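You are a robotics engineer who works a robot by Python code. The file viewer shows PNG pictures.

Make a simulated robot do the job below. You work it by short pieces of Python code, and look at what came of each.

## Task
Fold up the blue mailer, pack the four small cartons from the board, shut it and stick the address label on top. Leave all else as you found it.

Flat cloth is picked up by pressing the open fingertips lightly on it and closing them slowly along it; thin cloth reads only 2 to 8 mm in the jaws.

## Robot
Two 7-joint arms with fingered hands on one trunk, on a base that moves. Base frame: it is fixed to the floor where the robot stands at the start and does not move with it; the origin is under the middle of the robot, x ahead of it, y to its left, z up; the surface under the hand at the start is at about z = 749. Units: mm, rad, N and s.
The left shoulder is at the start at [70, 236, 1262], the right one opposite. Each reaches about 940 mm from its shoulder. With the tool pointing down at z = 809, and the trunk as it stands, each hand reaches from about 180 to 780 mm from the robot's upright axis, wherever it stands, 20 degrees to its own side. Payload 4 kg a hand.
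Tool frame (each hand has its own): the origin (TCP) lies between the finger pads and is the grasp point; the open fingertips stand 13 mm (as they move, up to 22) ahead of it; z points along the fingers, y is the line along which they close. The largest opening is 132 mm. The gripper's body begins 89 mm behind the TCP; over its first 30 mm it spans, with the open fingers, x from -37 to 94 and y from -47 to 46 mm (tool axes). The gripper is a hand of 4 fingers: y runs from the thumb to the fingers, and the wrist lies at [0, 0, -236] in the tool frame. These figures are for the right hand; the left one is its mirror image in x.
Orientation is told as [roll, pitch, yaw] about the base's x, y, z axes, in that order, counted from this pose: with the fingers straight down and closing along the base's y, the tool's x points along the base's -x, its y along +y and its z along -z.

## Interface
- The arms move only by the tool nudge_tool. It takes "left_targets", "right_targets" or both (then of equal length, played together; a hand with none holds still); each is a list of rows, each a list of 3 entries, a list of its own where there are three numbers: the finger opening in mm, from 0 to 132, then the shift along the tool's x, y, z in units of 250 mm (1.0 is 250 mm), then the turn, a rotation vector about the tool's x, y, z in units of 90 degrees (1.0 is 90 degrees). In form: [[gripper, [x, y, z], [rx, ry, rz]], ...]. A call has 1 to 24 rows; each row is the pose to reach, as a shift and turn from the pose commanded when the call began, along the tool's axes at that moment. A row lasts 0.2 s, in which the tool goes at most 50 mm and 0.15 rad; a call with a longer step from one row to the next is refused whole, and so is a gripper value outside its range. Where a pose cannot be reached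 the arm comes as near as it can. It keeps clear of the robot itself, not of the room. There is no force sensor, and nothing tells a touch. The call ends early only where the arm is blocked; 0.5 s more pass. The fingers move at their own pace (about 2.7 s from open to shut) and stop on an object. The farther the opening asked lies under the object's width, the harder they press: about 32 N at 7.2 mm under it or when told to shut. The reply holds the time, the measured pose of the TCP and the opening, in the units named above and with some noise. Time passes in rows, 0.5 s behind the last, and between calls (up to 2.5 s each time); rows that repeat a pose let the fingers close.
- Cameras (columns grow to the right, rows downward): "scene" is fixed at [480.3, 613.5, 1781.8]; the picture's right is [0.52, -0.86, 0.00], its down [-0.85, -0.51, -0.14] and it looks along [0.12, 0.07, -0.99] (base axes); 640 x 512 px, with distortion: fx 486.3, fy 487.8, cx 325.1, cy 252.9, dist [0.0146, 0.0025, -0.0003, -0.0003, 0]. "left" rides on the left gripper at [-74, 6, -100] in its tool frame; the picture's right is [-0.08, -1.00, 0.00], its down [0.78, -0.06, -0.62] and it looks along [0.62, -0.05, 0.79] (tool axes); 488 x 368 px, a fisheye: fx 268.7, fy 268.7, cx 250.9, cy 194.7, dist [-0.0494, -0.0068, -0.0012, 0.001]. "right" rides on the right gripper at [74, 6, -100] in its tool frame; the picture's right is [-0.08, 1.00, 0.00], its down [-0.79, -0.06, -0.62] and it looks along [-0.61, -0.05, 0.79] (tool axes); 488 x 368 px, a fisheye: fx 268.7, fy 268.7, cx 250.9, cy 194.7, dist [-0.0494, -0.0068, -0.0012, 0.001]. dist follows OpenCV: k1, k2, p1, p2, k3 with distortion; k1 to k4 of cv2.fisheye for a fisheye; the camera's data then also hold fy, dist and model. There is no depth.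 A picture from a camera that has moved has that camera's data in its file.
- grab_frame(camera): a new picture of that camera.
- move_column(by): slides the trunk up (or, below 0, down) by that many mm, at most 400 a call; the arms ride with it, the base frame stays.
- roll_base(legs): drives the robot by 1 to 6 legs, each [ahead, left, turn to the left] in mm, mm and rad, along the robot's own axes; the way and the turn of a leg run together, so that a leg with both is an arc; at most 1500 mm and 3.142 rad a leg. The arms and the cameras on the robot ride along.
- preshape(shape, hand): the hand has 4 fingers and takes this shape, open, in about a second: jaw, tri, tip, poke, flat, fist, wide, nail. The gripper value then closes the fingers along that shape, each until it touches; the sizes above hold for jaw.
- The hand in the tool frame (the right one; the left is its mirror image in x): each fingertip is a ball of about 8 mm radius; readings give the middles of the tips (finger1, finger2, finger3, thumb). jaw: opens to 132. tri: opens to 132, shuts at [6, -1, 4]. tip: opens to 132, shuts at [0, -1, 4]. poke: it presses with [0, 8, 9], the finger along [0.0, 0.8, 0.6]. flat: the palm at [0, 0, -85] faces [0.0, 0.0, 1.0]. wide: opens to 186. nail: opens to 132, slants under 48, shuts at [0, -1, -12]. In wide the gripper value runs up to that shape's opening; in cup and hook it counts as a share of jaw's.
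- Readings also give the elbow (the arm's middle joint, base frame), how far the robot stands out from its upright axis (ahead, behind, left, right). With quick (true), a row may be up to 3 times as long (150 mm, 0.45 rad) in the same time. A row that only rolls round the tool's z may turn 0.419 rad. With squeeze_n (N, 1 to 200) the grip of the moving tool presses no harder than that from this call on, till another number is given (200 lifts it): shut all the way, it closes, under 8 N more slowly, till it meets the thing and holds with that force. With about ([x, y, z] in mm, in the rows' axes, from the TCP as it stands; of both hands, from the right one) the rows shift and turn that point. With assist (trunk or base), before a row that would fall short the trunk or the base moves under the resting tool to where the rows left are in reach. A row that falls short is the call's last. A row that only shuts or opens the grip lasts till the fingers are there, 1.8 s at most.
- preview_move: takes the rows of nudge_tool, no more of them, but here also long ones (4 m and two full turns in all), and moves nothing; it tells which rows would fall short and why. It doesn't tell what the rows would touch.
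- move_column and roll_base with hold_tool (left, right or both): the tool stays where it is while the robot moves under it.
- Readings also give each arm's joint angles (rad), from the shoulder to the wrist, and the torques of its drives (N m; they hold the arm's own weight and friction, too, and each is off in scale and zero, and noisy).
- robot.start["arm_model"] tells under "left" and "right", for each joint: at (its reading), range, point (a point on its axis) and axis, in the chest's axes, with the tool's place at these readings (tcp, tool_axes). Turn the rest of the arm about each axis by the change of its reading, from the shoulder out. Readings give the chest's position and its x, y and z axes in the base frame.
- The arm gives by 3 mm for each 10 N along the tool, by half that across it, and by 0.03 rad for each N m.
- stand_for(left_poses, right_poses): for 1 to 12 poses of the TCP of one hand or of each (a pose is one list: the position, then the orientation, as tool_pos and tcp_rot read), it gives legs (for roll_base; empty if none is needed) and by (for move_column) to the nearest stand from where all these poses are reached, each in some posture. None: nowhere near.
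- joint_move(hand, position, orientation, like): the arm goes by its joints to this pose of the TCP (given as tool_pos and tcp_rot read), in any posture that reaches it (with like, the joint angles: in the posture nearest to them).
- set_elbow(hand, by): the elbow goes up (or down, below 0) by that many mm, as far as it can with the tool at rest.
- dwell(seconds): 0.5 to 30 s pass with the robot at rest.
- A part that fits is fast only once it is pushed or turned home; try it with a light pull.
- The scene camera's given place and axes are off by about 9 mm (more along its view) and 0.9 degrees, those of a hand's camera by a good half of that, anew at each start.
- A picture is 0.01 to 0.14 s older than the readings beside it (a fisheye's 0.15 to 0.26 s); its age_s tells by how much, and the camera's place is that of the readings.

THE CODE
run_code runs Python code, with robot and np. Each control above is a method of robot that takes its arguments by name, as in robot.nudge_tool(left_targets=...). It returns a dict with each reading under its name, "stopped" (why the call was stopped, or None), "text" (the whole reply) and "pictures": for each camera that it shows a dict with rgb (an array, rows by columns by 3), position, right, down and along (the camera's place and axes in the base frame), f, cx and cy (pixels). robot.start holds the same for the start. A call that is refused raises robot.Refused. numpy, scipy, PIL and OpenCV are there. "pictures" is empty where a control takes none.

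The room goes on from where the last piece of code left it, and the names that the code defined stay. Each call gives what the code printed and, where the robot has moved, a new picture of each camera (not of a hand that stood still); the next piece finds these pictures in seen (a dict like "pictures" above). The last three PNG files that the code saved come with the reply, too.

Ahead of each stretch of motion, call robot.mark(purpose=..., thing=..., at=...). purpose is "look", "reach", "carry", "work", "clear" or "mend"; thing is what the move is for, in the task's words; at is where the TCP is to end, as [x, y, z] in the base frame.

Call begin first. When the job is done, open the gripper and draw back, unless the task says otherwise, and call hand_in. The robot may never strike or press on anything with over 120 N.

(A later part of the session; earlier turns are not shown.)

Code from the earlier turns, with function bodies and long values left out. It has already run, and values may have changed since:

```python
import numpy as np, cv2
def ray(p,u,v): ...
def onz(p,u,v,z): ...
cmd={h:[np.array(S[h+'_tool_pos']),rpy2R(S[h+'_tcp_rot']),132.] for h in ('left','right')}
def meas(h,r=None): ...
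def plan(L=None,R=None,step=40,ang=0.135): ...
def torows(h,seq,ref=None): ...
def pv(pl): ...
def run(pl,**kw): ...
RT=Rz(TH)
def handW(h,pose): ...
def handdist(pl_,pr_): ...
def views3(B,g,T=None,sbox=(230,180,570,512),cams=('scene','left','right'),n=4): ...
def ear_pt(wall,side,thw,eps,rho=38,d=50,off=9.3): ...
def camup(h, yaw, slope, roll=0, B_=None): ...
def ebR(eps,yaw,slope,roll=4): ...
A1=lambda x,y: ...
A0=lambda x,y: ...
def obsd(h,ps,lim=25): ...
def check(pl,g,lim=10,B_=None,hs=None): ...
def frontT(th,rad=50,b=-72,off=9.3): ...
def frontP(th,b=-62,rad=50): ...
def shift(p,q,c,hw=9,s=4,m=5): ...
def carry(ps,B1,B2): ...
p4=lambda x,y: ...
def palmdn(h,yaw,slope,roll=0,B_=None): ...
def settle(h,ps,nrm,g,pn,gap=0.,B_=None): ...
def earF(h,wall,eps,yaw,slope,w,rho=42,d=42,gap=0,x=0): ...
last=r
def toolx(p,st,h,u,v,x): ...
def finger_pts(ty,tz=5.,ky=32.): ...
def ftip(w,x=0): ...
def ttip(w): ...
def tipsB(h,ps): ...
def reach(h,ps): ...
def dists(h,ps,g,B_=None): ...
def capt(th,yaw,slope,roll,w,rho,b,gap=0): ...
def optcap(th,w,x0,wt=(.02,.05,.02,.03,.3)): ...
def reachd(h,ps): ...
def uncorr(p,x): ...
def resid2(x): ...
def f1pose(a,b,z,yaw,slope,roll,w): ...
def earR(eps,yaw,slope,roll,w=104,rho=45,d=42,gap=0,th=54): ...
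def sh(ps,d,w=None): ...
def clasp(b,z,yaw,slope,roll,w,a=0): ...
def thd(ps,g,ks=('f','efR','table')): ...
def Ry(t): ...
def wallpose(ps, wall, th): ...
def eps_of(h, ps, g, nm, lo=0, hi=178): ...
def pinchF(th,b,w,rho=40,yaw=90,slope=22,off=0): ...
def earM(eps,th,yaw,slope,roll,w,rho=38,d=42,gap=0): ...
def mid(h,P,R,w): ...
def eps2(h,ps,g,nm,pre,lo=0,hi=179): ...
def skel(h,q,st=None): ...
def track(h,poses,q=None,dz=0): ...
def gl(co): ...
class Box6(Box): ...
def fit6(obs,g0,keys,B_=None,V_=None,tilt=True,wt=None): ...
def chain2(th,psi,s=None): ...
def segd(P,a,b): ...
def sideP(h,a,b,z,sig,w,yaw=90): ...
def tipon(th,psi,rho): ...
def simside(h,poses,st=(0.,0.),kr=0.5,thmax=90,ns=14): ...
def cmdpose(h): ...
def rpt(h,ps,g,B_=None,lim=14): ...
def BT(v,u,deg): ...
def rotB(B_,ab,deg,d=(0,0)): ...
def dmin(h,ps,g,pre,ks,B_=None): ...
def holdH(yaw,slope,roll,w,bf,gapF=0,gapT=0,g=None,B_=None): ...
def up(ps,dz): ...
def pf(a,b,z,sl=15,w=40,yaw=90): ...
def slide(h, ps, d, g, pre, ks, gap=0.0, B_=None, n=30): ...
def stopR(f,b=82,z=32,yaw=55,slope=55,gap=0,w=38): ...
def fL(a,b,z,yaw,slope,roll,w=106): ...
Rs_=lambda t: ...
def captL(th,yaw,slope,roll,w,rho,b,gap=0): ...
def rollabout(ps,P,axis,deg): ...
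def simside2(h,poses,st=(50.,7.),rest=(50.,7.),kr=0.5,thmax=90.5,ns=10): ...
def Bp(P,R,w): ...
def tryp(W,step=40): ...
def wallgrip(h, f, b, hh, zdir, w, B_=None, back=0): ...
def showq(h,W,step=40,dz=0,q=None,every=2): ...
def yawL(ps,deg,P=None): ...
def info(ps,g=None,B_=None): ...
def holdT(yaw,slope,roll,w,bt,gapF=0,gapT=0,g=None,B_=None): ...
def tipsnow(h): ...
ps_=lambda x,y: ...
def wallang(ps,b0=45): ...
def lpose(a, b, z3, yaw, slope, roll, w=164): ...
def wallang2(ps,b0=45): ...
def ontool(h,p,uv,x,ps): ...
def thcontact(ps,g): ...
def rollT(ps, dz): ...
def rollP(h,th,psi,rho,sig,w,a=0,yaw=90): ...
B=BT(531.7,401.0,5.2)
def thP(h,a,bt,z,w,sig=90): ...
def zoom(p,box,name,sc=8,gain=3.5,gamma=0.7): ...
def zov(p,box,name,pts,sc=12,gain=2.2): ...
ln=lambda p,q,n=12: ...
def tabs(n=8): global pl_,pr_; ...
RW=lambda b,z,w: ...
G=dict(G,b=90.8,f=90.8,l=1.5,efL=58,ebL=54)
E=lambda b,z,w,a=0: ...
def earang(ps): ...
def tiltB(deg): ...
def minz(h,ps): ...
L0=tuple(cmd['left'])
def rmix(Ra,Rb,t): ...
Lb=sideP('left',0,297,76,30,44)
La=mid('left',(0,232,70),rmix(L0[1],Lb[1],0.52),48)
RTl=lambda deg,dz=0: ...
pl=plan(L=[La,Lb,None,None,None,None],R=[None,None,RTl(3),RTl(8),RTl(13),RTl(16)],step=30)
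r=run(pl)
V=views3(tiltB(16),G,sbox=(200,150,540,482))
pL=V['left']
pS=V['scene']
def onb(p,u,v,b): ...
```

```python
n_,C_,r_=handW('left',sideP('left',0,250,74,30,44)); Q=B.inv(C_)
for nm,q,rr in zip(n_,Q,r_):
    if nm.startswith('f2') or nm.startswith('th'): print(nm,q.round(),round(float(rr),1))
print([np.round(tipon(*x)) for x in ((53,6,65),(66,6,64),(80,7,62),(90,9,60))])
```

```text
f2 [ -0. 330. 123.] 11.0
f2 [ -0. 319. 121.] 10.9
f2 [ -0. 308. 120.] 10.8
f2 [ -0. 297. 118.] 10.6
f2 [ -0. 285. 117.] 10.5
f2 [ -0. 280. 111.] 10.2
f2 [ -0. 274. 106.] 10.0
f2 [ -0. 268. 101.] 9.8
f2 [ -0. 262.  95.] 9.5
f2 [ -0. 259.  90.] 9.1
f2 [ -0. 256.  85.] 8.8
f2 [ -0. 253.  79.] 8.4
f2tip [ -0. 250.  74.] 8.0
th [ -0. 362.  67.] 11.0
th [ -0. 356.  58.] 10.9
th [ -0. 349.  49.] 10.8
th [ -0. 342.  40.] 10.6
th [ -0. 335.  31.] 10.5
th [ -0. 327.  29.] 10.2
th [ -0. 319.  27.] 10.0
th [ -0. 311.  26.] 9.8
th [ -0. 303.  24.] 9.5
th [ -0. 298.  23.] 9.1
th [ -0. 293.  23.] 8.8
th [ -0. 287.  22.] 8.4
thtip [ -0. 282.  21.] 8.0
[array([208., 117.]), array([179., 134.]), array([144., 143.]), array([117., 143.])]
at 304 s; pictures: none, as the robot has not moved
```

```python
seq=[((297,76,30),12),((263,71,30),14),((247,80,30),12),((234,96,30),7.5),((221,108,31),3),((208,117,32),0)]
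P_=[carry(sideP('left',0,b,z,s,44),tiltB(t),B) for (b,z,s),t in seq]+[rollP('left',*x) for x in ((66,6,64,34,44),(80,7,62,39,44),(90,9,60,46,44),(90,32,55,58,44))]
for o in simside2('left',P_,st=(0.,0.),rest=(0.,0.),kr=4): print(o)
for (b,z,s),t in seq: print(minz('left',sideP('left',0,b,z,s,44)),rpt('left',sideP('left',0,b,z,s,44),{k:v for k,v in G.items()},tiltB(t),lim=20))
for x in ((53,6,65,32,44),(66,6,64,34,44),(80,7,62,39,44),(90,9,60,46,44),(90,32,55,58,44),(90,60,52,70,52),(90,90,49,81,52),(90,120,50,88,52)):
    g=dict(G,oL=x[0],sL=x[1]/2,iL=x[1]/2); ps=rollP('left',*x); print(x,rpt('left',ps,g,lim=14),reach('left',ps)[:2],handdist(ps,RTl(0)))
```

```text
(0.0, 0.0, 'f1tip', 24.4, 74, 'f1tip', 102.7)
(0.0, 0.0, 'f1', 4.1, 74, 'f1tip', 71.0)
(10.5, 1.5, 'f2', 0.4, 74, 'f1tip', 56.3)
(28.0, 3.5, 'f2', 0.4, 74, 'f1tip', 51.8)
(42.5, 5.5, 'f1', -0.0, 74, 'f3tip', 56.4)
(53.25, 6.5, 'f1', 0.5, 74, 'f1tip', 62.9)
(65.75, 6.5, 'f1tip', -0.0, 64, 'thtip', 58.3)
(79.75, 7.5, 'f1tip', -0.1, 62, 'thtip', 47.4)
(90.0, 9.0, 'f2tip', 0.0, 60, 'thtip', 41.9)
(90.5, 31.0, 'f3tip', 0.1, 55, 'thtip', 30.9)
('thtip', 14.8) thtip/table:15
('thtip', 9.8) f1/iL:3 thtip/table:10
('thtip', 18.8) f2tip/iL:-8 thtip/table:19
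('thtip', 34.8) th/iL:-0
('thtip', 47.4) 
('thtip', 57.0) 
(53, 6, 65, 32, 44) f2/iL:-1 (574, 0.0) ('f1tip', 'f1', 265)
(66, 6, 64, 34, 44) f1tip/iL:-0 (541, 0.0001) ('f1tip', 'f1', 239)
(80, 7, 62, 39, 44) f1tip/iL:-0 (498, 0.0) ('f2tip', 'palm', 205)
(90, 9, 60, 46, 44) f2tip/iL:0 (458, 0.0001) ('f2tip', 'palm', 178)
(90, 32, 55, 58, 44) f3tip/iL:-0 (412, 0.0) ('f2', 'palm', 155)
(90, 60, 52, 70, 52) f1tip/iL:0 (383, 0.0) ('f2', 'palm', 131)
(90, 90, 49, 81, 52) f1tip/iL:0 thtip/oL:7 thtip/sL:7 (373, 0.0001) ('f2', 'f2', 112)
(90, 120, 50, 88, 52) f2tip/iL:-0 thtip/oL:7 th/sL:11 thtip/efL:11 thtip/ebL:11 (379, 0.0) ('f3', 'f3', 105)
at 304 s; pictures: none, as the robot has not moved
```

```python
LW=[sideP('left',0,b,z,s,44) for (b,z,s),t in seq[1:]]+[rollP('left',*x) for x in ((66,6,64,34,44),(80,7,62,39,44))]
RWs=[RTl(18),RTl(15),RTl(9.5),RTl(4),RTl(0,-1.5),RTl(0,-3.5),None]
pl=plan(L=LW,R=RWs,step=[20,12,12,12,16,18,18])
print(len(pl['left']))
t=robot.preview_move(left_targets=torows('left',pl['left']),right_targets=torows('right',pl['right']))['text']; print(t[:200])
assert 'every row is in reach' in t
robot.mark(purpose='work',thing='left side wall of the mailer (fold up)',at=[float(x) for x in LW[-1][0]])
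r=run(pl)
G.update(oL=80,sL=3.5,iL=3.5)
V=views3(B,G,sbox=(230,150,570,482))
```

```text
13
every row is in reach
left fingertips at the last pose, as now bent (base frame): [[446.0, 583.0, 892.0], [468.0, 587.0, 892.0], [491.0, 592.0, 891.0], [461.0, 629.0, 843.0]]
right fingertips at the l
t 307.5 stopped None
  >> left joints allow a turn about the tool's z of: [3.491, -2.443]
  >> right joints allow a turn about the tool's z of: [1.571, -4.712]
  left pos [463.  611.2 872.6] err [-0.2 -0.6  0.8] rot err [-0.002 -0.     0.004] w 43.9 elbow [ 161.  848. 1242.] q [ 1.43  1.43 -1.99  1.79 -0.62  0.67  0.53]
  right pos [515.3 336.  802.2] err [1.2 2.2 6.4] rot err [ 0.003 -0.004  0.001] w 7.3 elbow [ 513.   72. 1229.] q [ 1.5   0.07 -1.97  1.61 -1.17 -0.09  1.46]
at 308 s; pictures: scene, right, left, a.png, b.png, c.png
```

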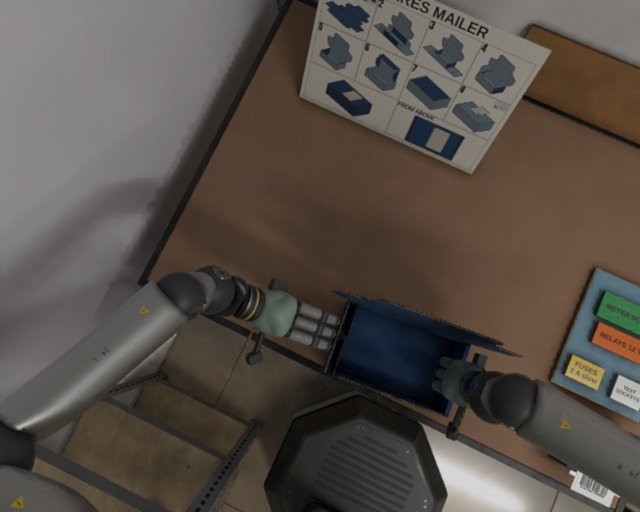

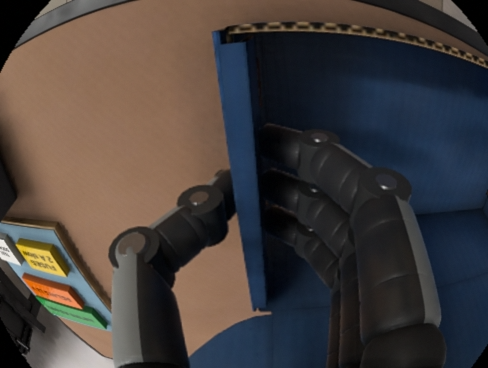

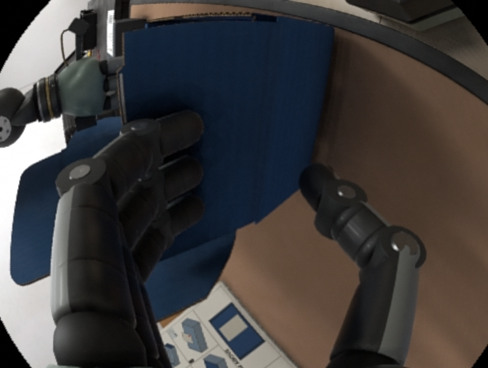

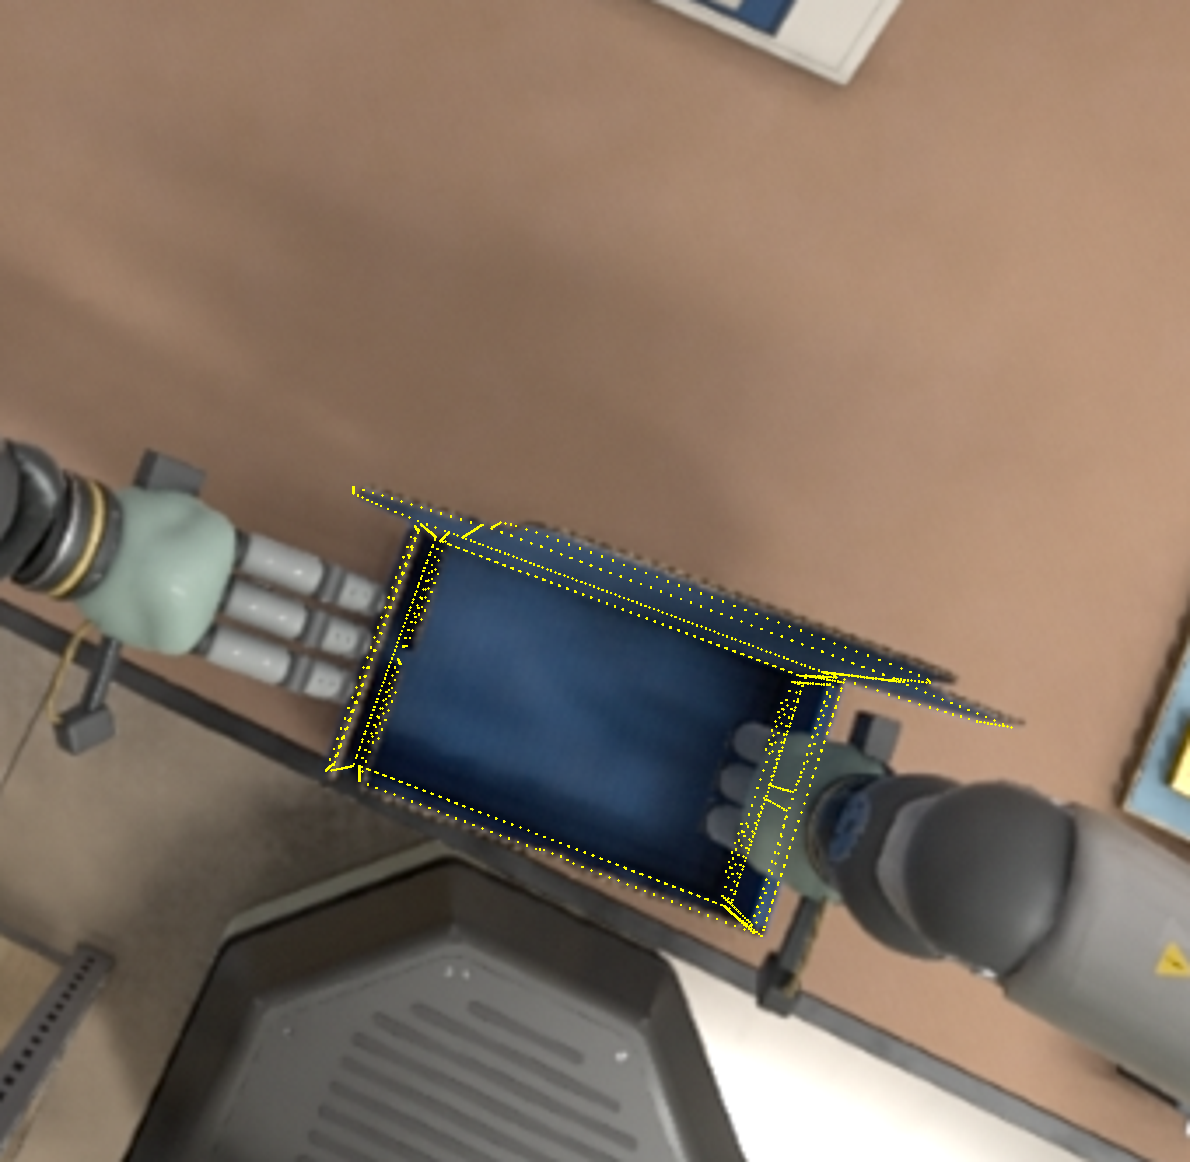

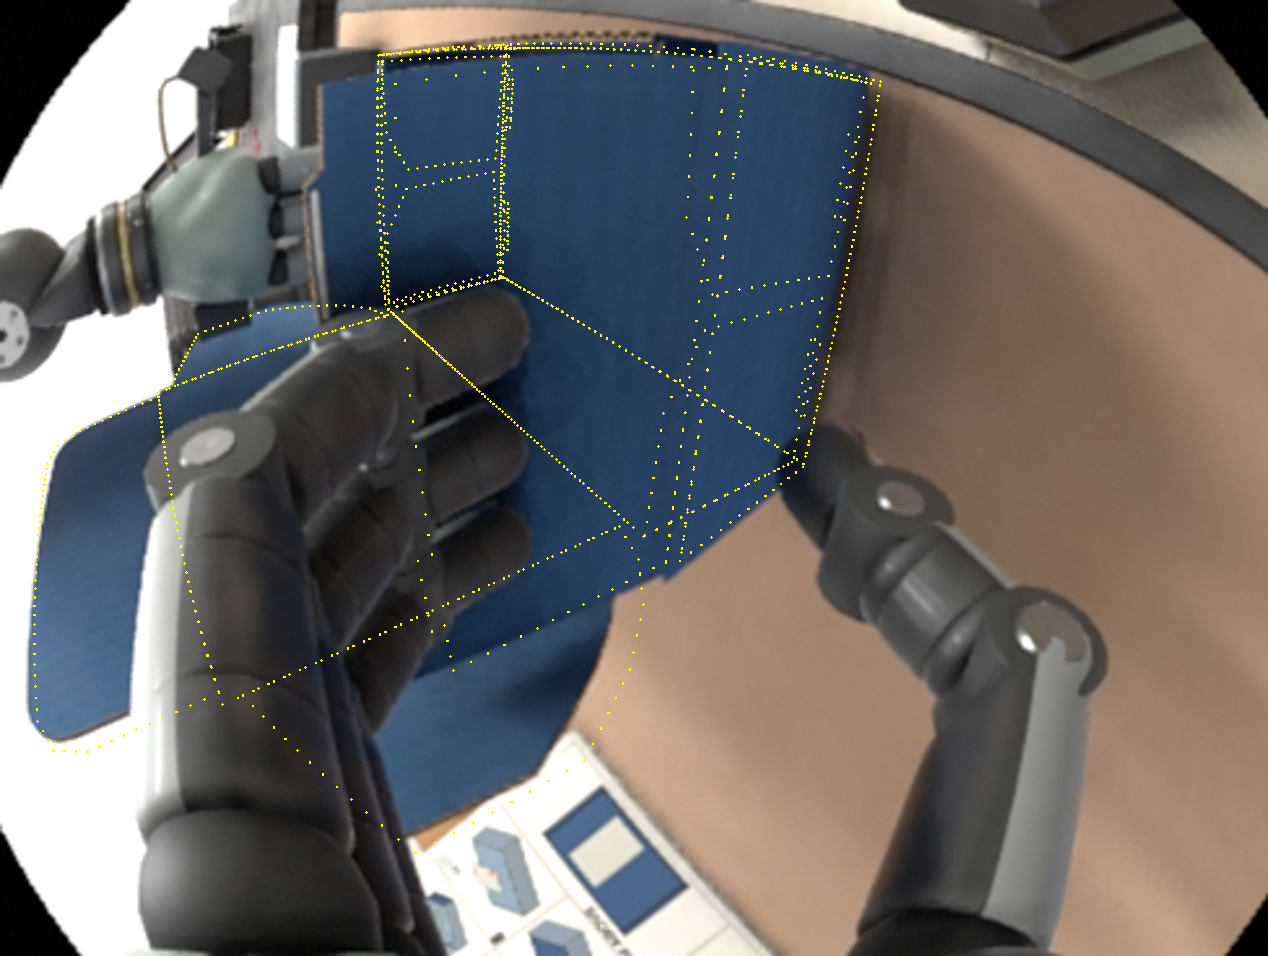

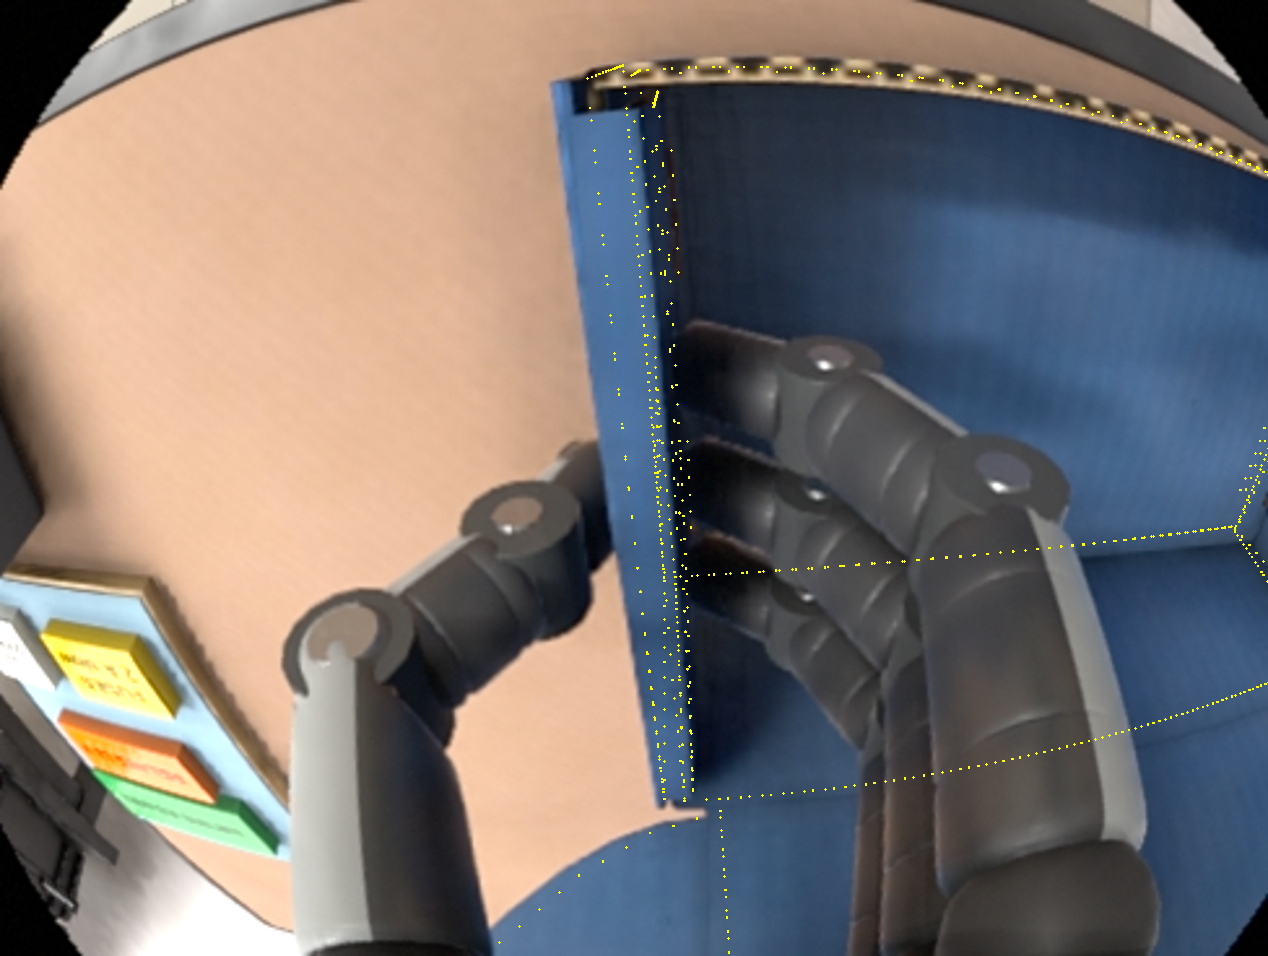

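```python
LW=[rollP('left',*x) for x in ((90,9,56,46,44),(90,32,52,58,44),(90,60,51,70,52),(90,90,49,81,52),(90,120,50,88,52))]+[thP('left',0,*x) for x in ((134,52,44),(132,41,37),(131,34,30),(130,31,22))]
pl=plan(L=LW,step=[14,12,12,12,12,10,8,8,8])
for i,(q,e,S) in enumerate(track('left',pl['left'])):
    print(i,'elbow',S[3].round(),'j5',S[4].round(),q.round(2))
print((np.array(last['left_elbow'])@RT).round())
```

```text
0 elbow [ 245.  828. 1243.] j5 [ 477.  750. 1103.] [ 1.45  1.41 -1.98  1.83 -0.66  0.59  0.56]
1 elbow [ 250.  827. 1244.] j5 [ 481.  731. 1112.] [ 1.47  1.4  -1.97  1.88 -0.69  0.49  0.6 ]
2 elbow [ 261.  825. 1246.] j5 [ 487.  705. 1128.] [ 1.5   1.37 -1.96  1.94 -0.76  0.36  0.66]
3 elbow [ 276.  820. 1249.] j5 [ 494.  677. 1141.] [ 1.53  1.33 -1.95  2.   -0.82  0.24  0.73]
4 elbow [ 297.  813. 1250.] j5 [ 502.  647. 1149.] [ 1.54  1.26 -1.94  2.03 -0.89  0.13  0.81]
5 elbow [ 323.  801. 1252.] j5 [ 510.  615. 1154.] [ 1.56  1.18 -1.94  2.06 -0.95  0.03  0.91]
6 elbow [ 348.  787. 1252.] j5 [ 518.  585. 1152.] [ 1.56  1.1  -1.95  2.06 -1.01 -0.05  0.99]
7 elbow [ 376.  769. 1251.] j5 [ 526.  553. 1148.] [ 1.56  1.   -1.97  2.06 -1.07 -0.12  1.08]
8 elbow [ 392.  756. 1248.] j5 [ 531.  535. 1139.] [ 1.55  0.94 -1.98  2.04 -1.1  -0.16  1.12]
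9 elbow [ 408.  741. 1243.] j5 [ 535.  517. 1128.] [ 1.53  0.88 -2.    2.01 -1.13 -0.2   1.17]
10 elbow [ 411.  737. 1241.] j5 [ 536.  514. 1123.] [ 1.53  0.86 -2.01  2.   -1.14 -0.21  1.17]
11 elbow [ 415.  734. 1239.] j5 [ 537.  510. 1118.] [ 1.52  0.85 -2.01  1.99 -1.14 -0.22  1.18]
12 elbow [ 415.  733. 1236.] j5 [ 538.  512. 1113.] [ 1.51  0.85 -2.02  1.98 -1.13 -0.23  1.17]
13 elbow [ 415.  733. 1234.] j5 [ 538.  513. 1107.] [ 1.5   0.84 -2.02  1.97 -1.12 -0.23  1.16]
14 elbow [ 414.  733. 1230.] j5 [ 538.  516. 1100.] [ 1.49  0.85 -2.03  1.96 -1.1  -0.24  1.15]
15 elbow [ 413.  734. 1229.] j5 [ 538.  519. 1097.] [ 1.48  0.85 -2.03  1.95 -1.09 -0.24  1.13]
[ 237.  830. 1242.]
at 308 s; pictures: none, as the robot has not moved
```

```python
pl=plan(L=LW[:4],step=[14,12,12,12])
t=robot.preview_move(left_targets=torows('left',pl['left']))['text']; print(len(pl['left']),t[:60])
assert 'every row is in reach' in t
robot.mark(purpose='work',thing='left side wall of the mailer (roll over the ears)',at=[float(x) for x in LW[3][0]])
r=run(pl)
G.update(oL=90,sL=45,iL=45)
V=views3(B,G,sbox=(290,230,540,452))
```

```text
8 every row is in reach
left fingertips at the last pose, as n
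t 309.6 stopped None
  >> left joints allow a turn about the tool's z of: [4.189, -1.92]
  left pos [476.9 543.4 840.3] err [ 1.4 -1.1  1.7] rot err [-0.004 -0.001  0.   ] w 53.5 elbow [ 308.  798. 1260.] q [ 1.61  0.99 -2.03  2.07 -1.04 -0.11  1.1 ]
  right pos [514.9 336.9 802.2] err [0.8 3.1 6.4] rot err [ 0.01  -0.002 -0.001] w 8.0 elbow [ 514.   76. 1234.] q [ 1.52  0.06 -1.98  1.62 -1.15 -0.08  1.47]
at 310 s; pictures: scene, left, a.png, b.png, c.png
```

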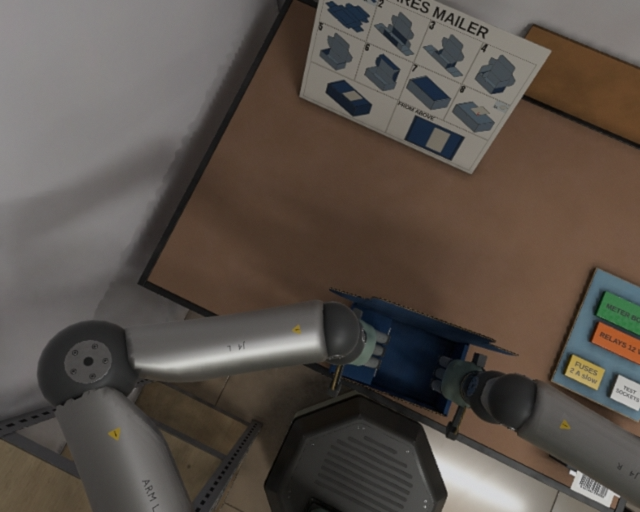

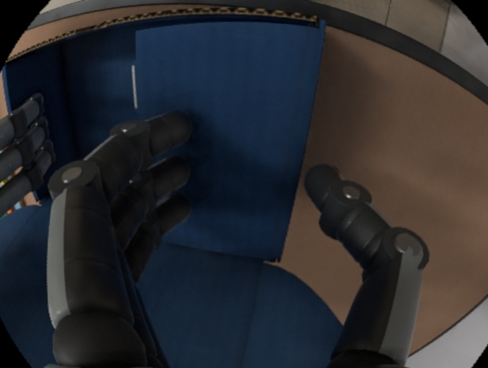

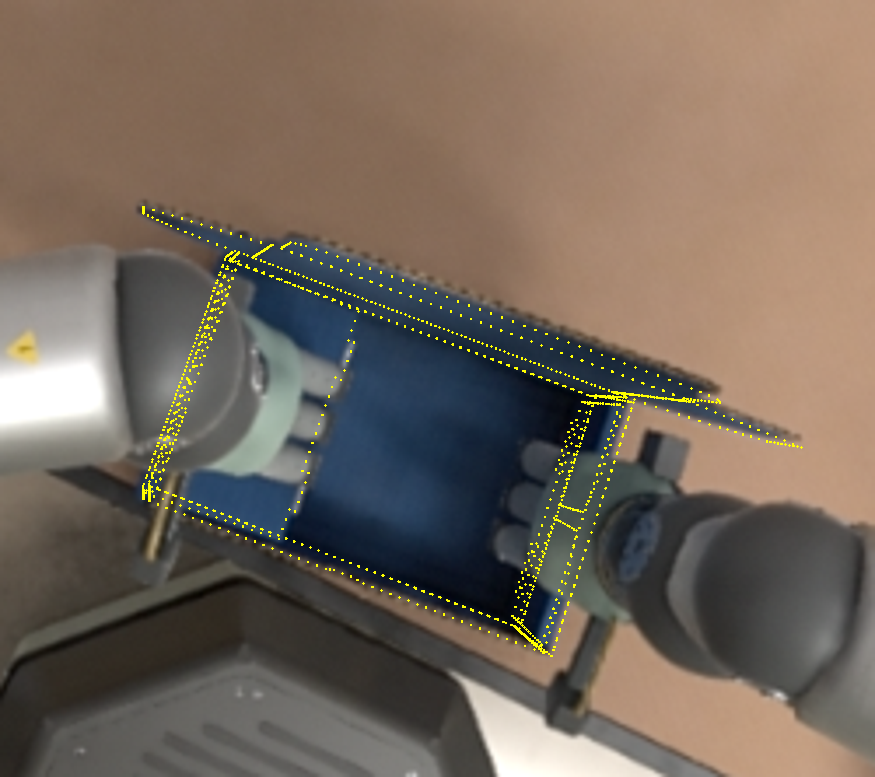

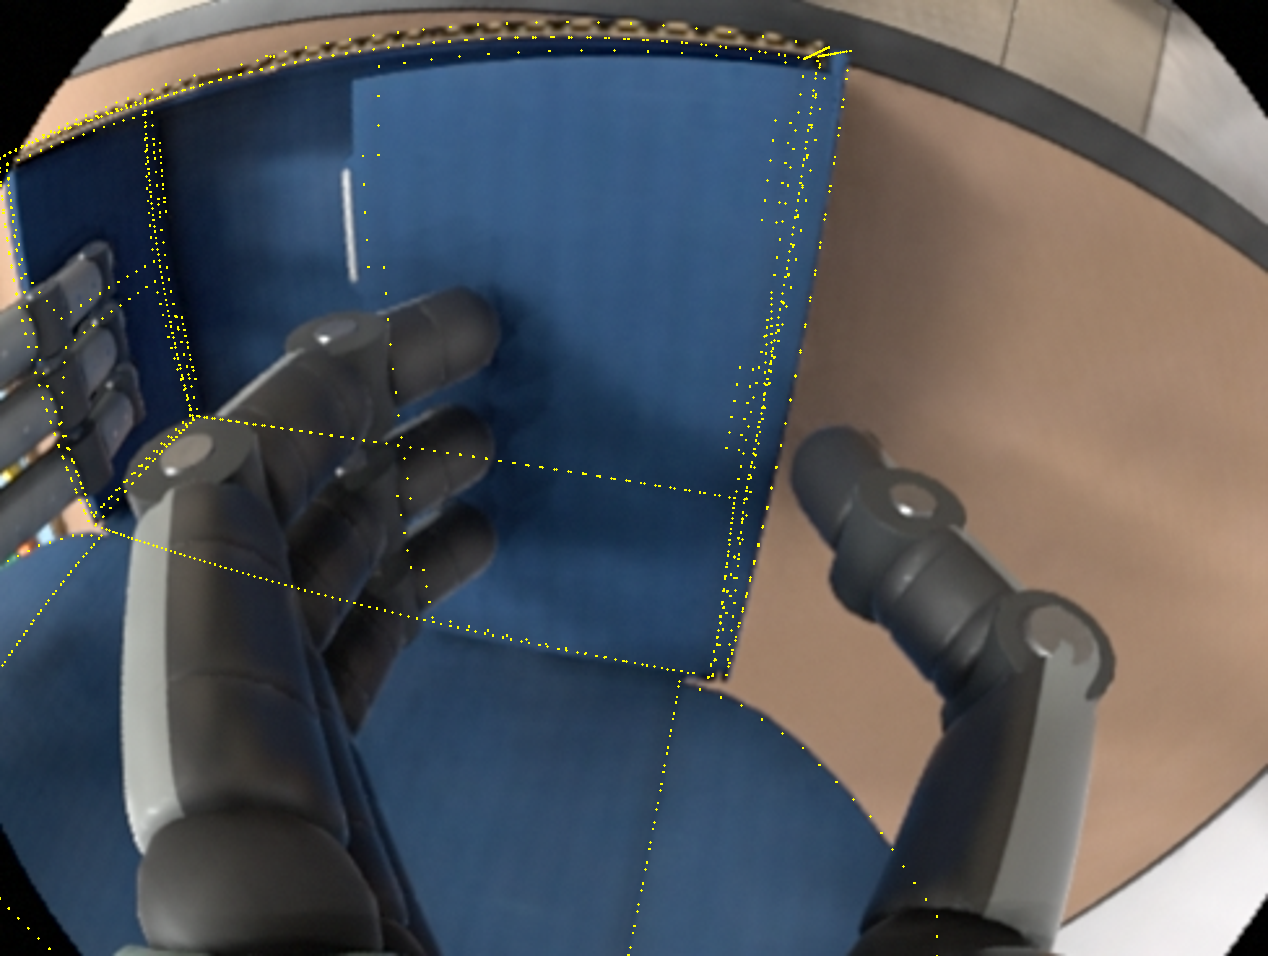

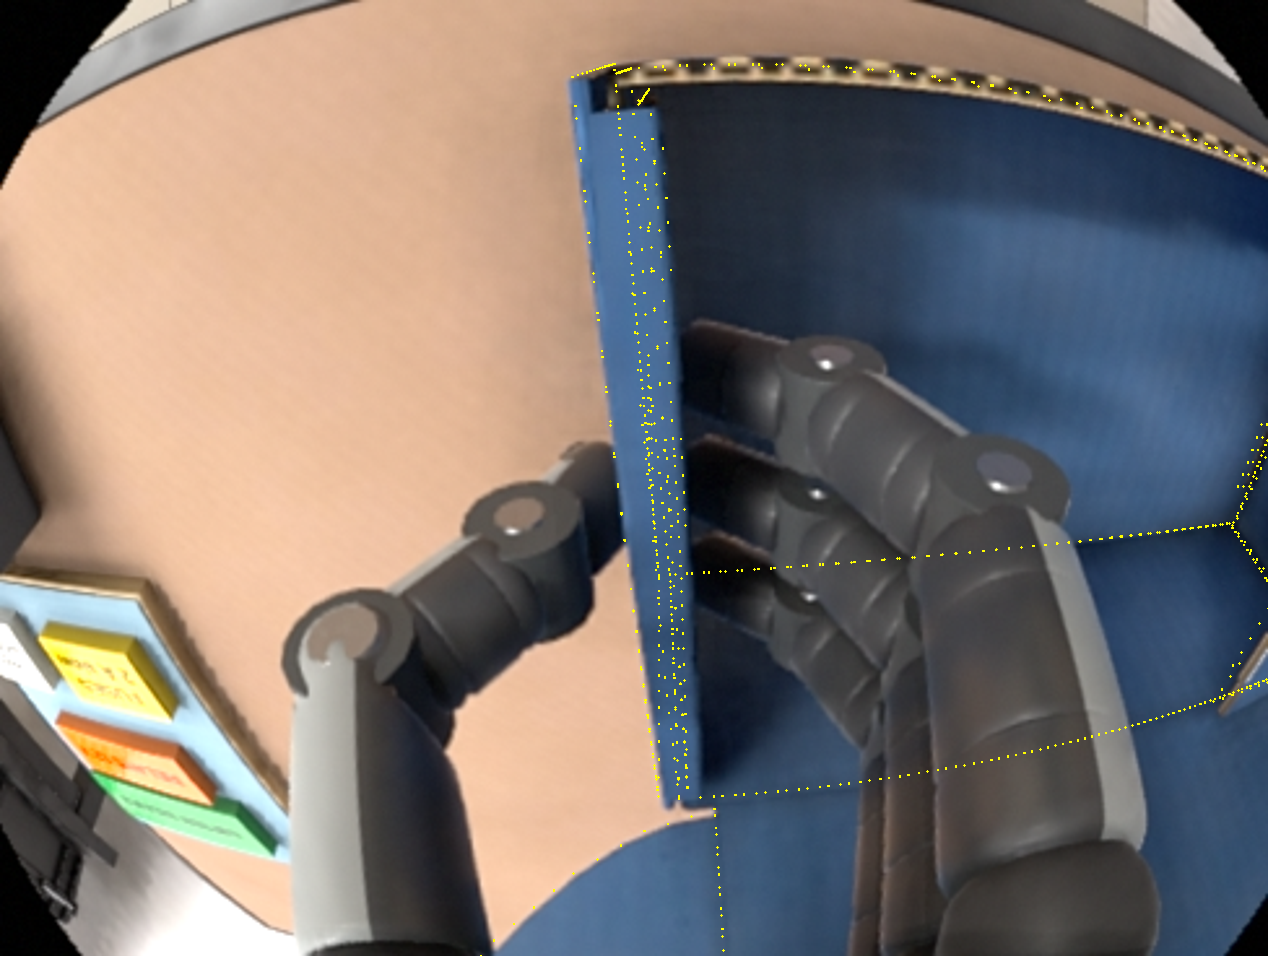

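```python
LW2=[rollP('left',90,120,50,88,52)]+[thP('left',0,*x) for x in ((134,53,44),(132,43,37),(131,37,30),(130,35,22))]
pl=plan(L=LW2,step=[12,10,8,6,6])
pl['left']+= [pl['left'][-1]]
t=robot.preview_move(left_targets=torows('left',pl['left']))['text']; print(len(pl['left']),t[:60])
assert 'every row is in reach' in t
robot.mark(purpose='work',thing='left inner wall of the mailer (fold down inside)',at=[float(x) for x in LW2[-1][0]])
r=run(pl)
print(B.inv(meas('left')[0]).round(1),tipsnow('left').round(1))
G.update(oL=90,sL=88,iL=82)
V=views3(B,G,sbox=(290,230,540,452))
```

```text
9 every row is in reach
left fingertips at the last pose, as n
t 311.9 stopped None
  >> left joints allow a turn about the tool's z of: [4.189, -1.92]
  left pos [474.1 554.8 788.4] err [0.4 0.2 0.1] rot err [-0.002  0.002  0.   ] w 28.9 elbow [ 350.  767. 1238.] q [ 1.52  0.84 -2.07  1.97 -1.08 -0.23  1.16]
  right pos [514.9 337.2 802.2] err [0.8 3.4 6.4] rot err [ 0.008 -0.003 -0.001] w 8.0 elbow [ 514.   76. 1234.] q [ 1.52  0.06 -1.98  1.62 -1.15 -0.08  1.47]
[  0.4 109.1  39.1] [[-22.6  19.8   4.3]
 [  0.7  20.    4.3]
 [ 23.3  19.1   4.3]
 [  0.7 -18.6   2.3]]
at 312 s; pictures: scene, left, a.png, b.png, c.png
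```

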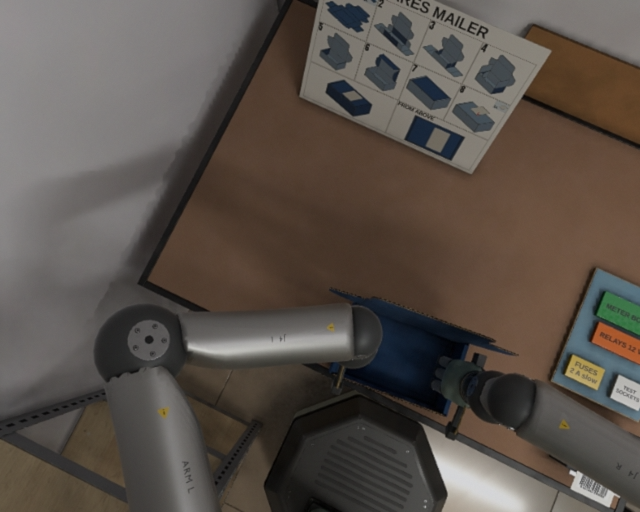

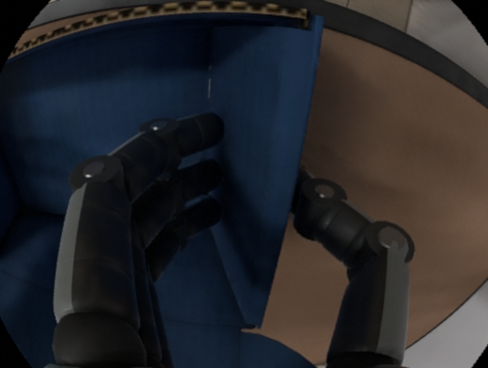

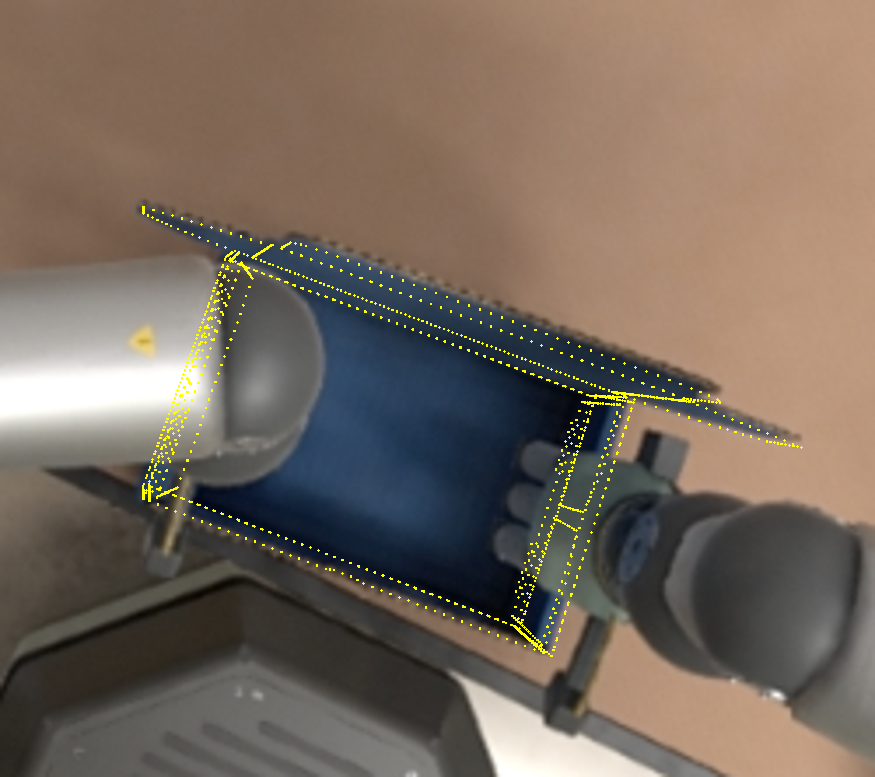

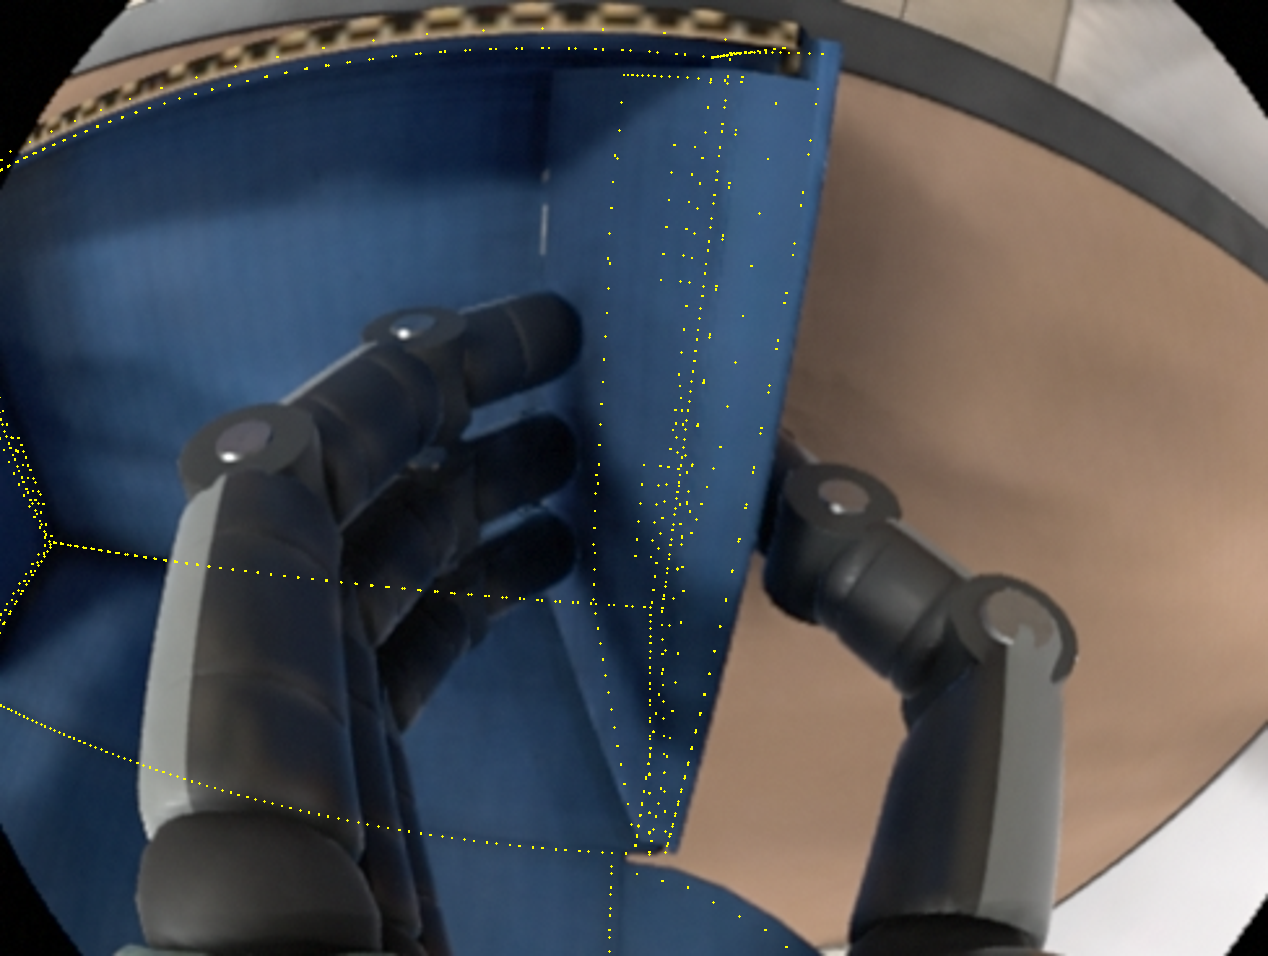

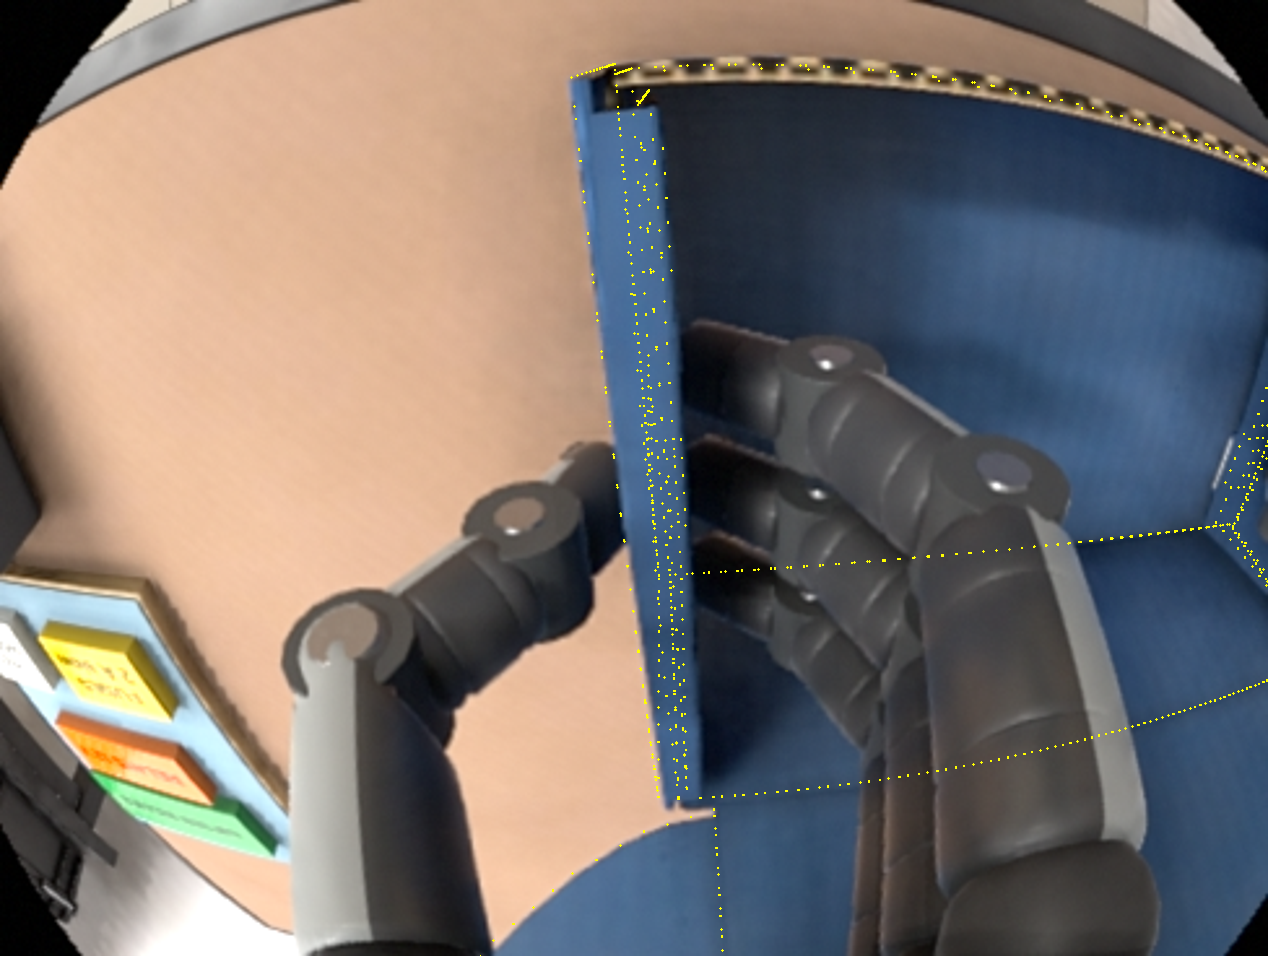

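```python
Rl=palmdn('left',90,90)
LWp=lambda b,z,w,a=0:(B.p(a,b,z),Rl,w)
pl=plan(L=[LWp(111,38.5,12),LWp(113,38.5,4),LWp(114.2,38.5,0)],step=5)
pl['left']+=[pl['left'][-1]]*3
robot.mark(purpose='work',thing='left inner wall of the mailer (press out against the ears)',at=[float(x) for x in pl['left'][-1][0]])
r=run(pl)
print(B.inv(meas('left')[0]).round(1),tipsnow('left').round(1))
G.update(oL=90,sL=90,iL=90)
V=views3(B,G,sbox=(290,230,540,452))
zoom(V['left'],(200,0,350,150),'a.png',7,4)
```

```text
t 313.9 stopped None
  >> left joints allow a turn about the tool's z of: [4.189, -1.92]
  left pos [473.5 558.2 788.5] err [ 0.8 -1.5  0.7] rot err [-0.008  0.003 -0.001] w 21.7 elbow [ 343.  771. 1237.] q [ 1.52  0.86 -2.07  1.97 -1.08 -0.22  1.14]
  right pos [514.9 336.9 802.1] err [0.8 3.1 6.3] rot err [ 0.008 -0.003 -0.002] w 8.0 elbow [ 515.   74. 1228.] q [ 1.52  0.06 -1.98  1.62 -1.15 -0.08  1.47]
[  0.5 112.6  39.2] [[-22.3  11.9   2.8]
 [  0.1  11.9   2.8]
 [ 23.6  11.1   1.8]
 [ -0.   -9.5  -0.2]]
at 314 s; pictures: scene, left, b.png, c.png, a.png
```

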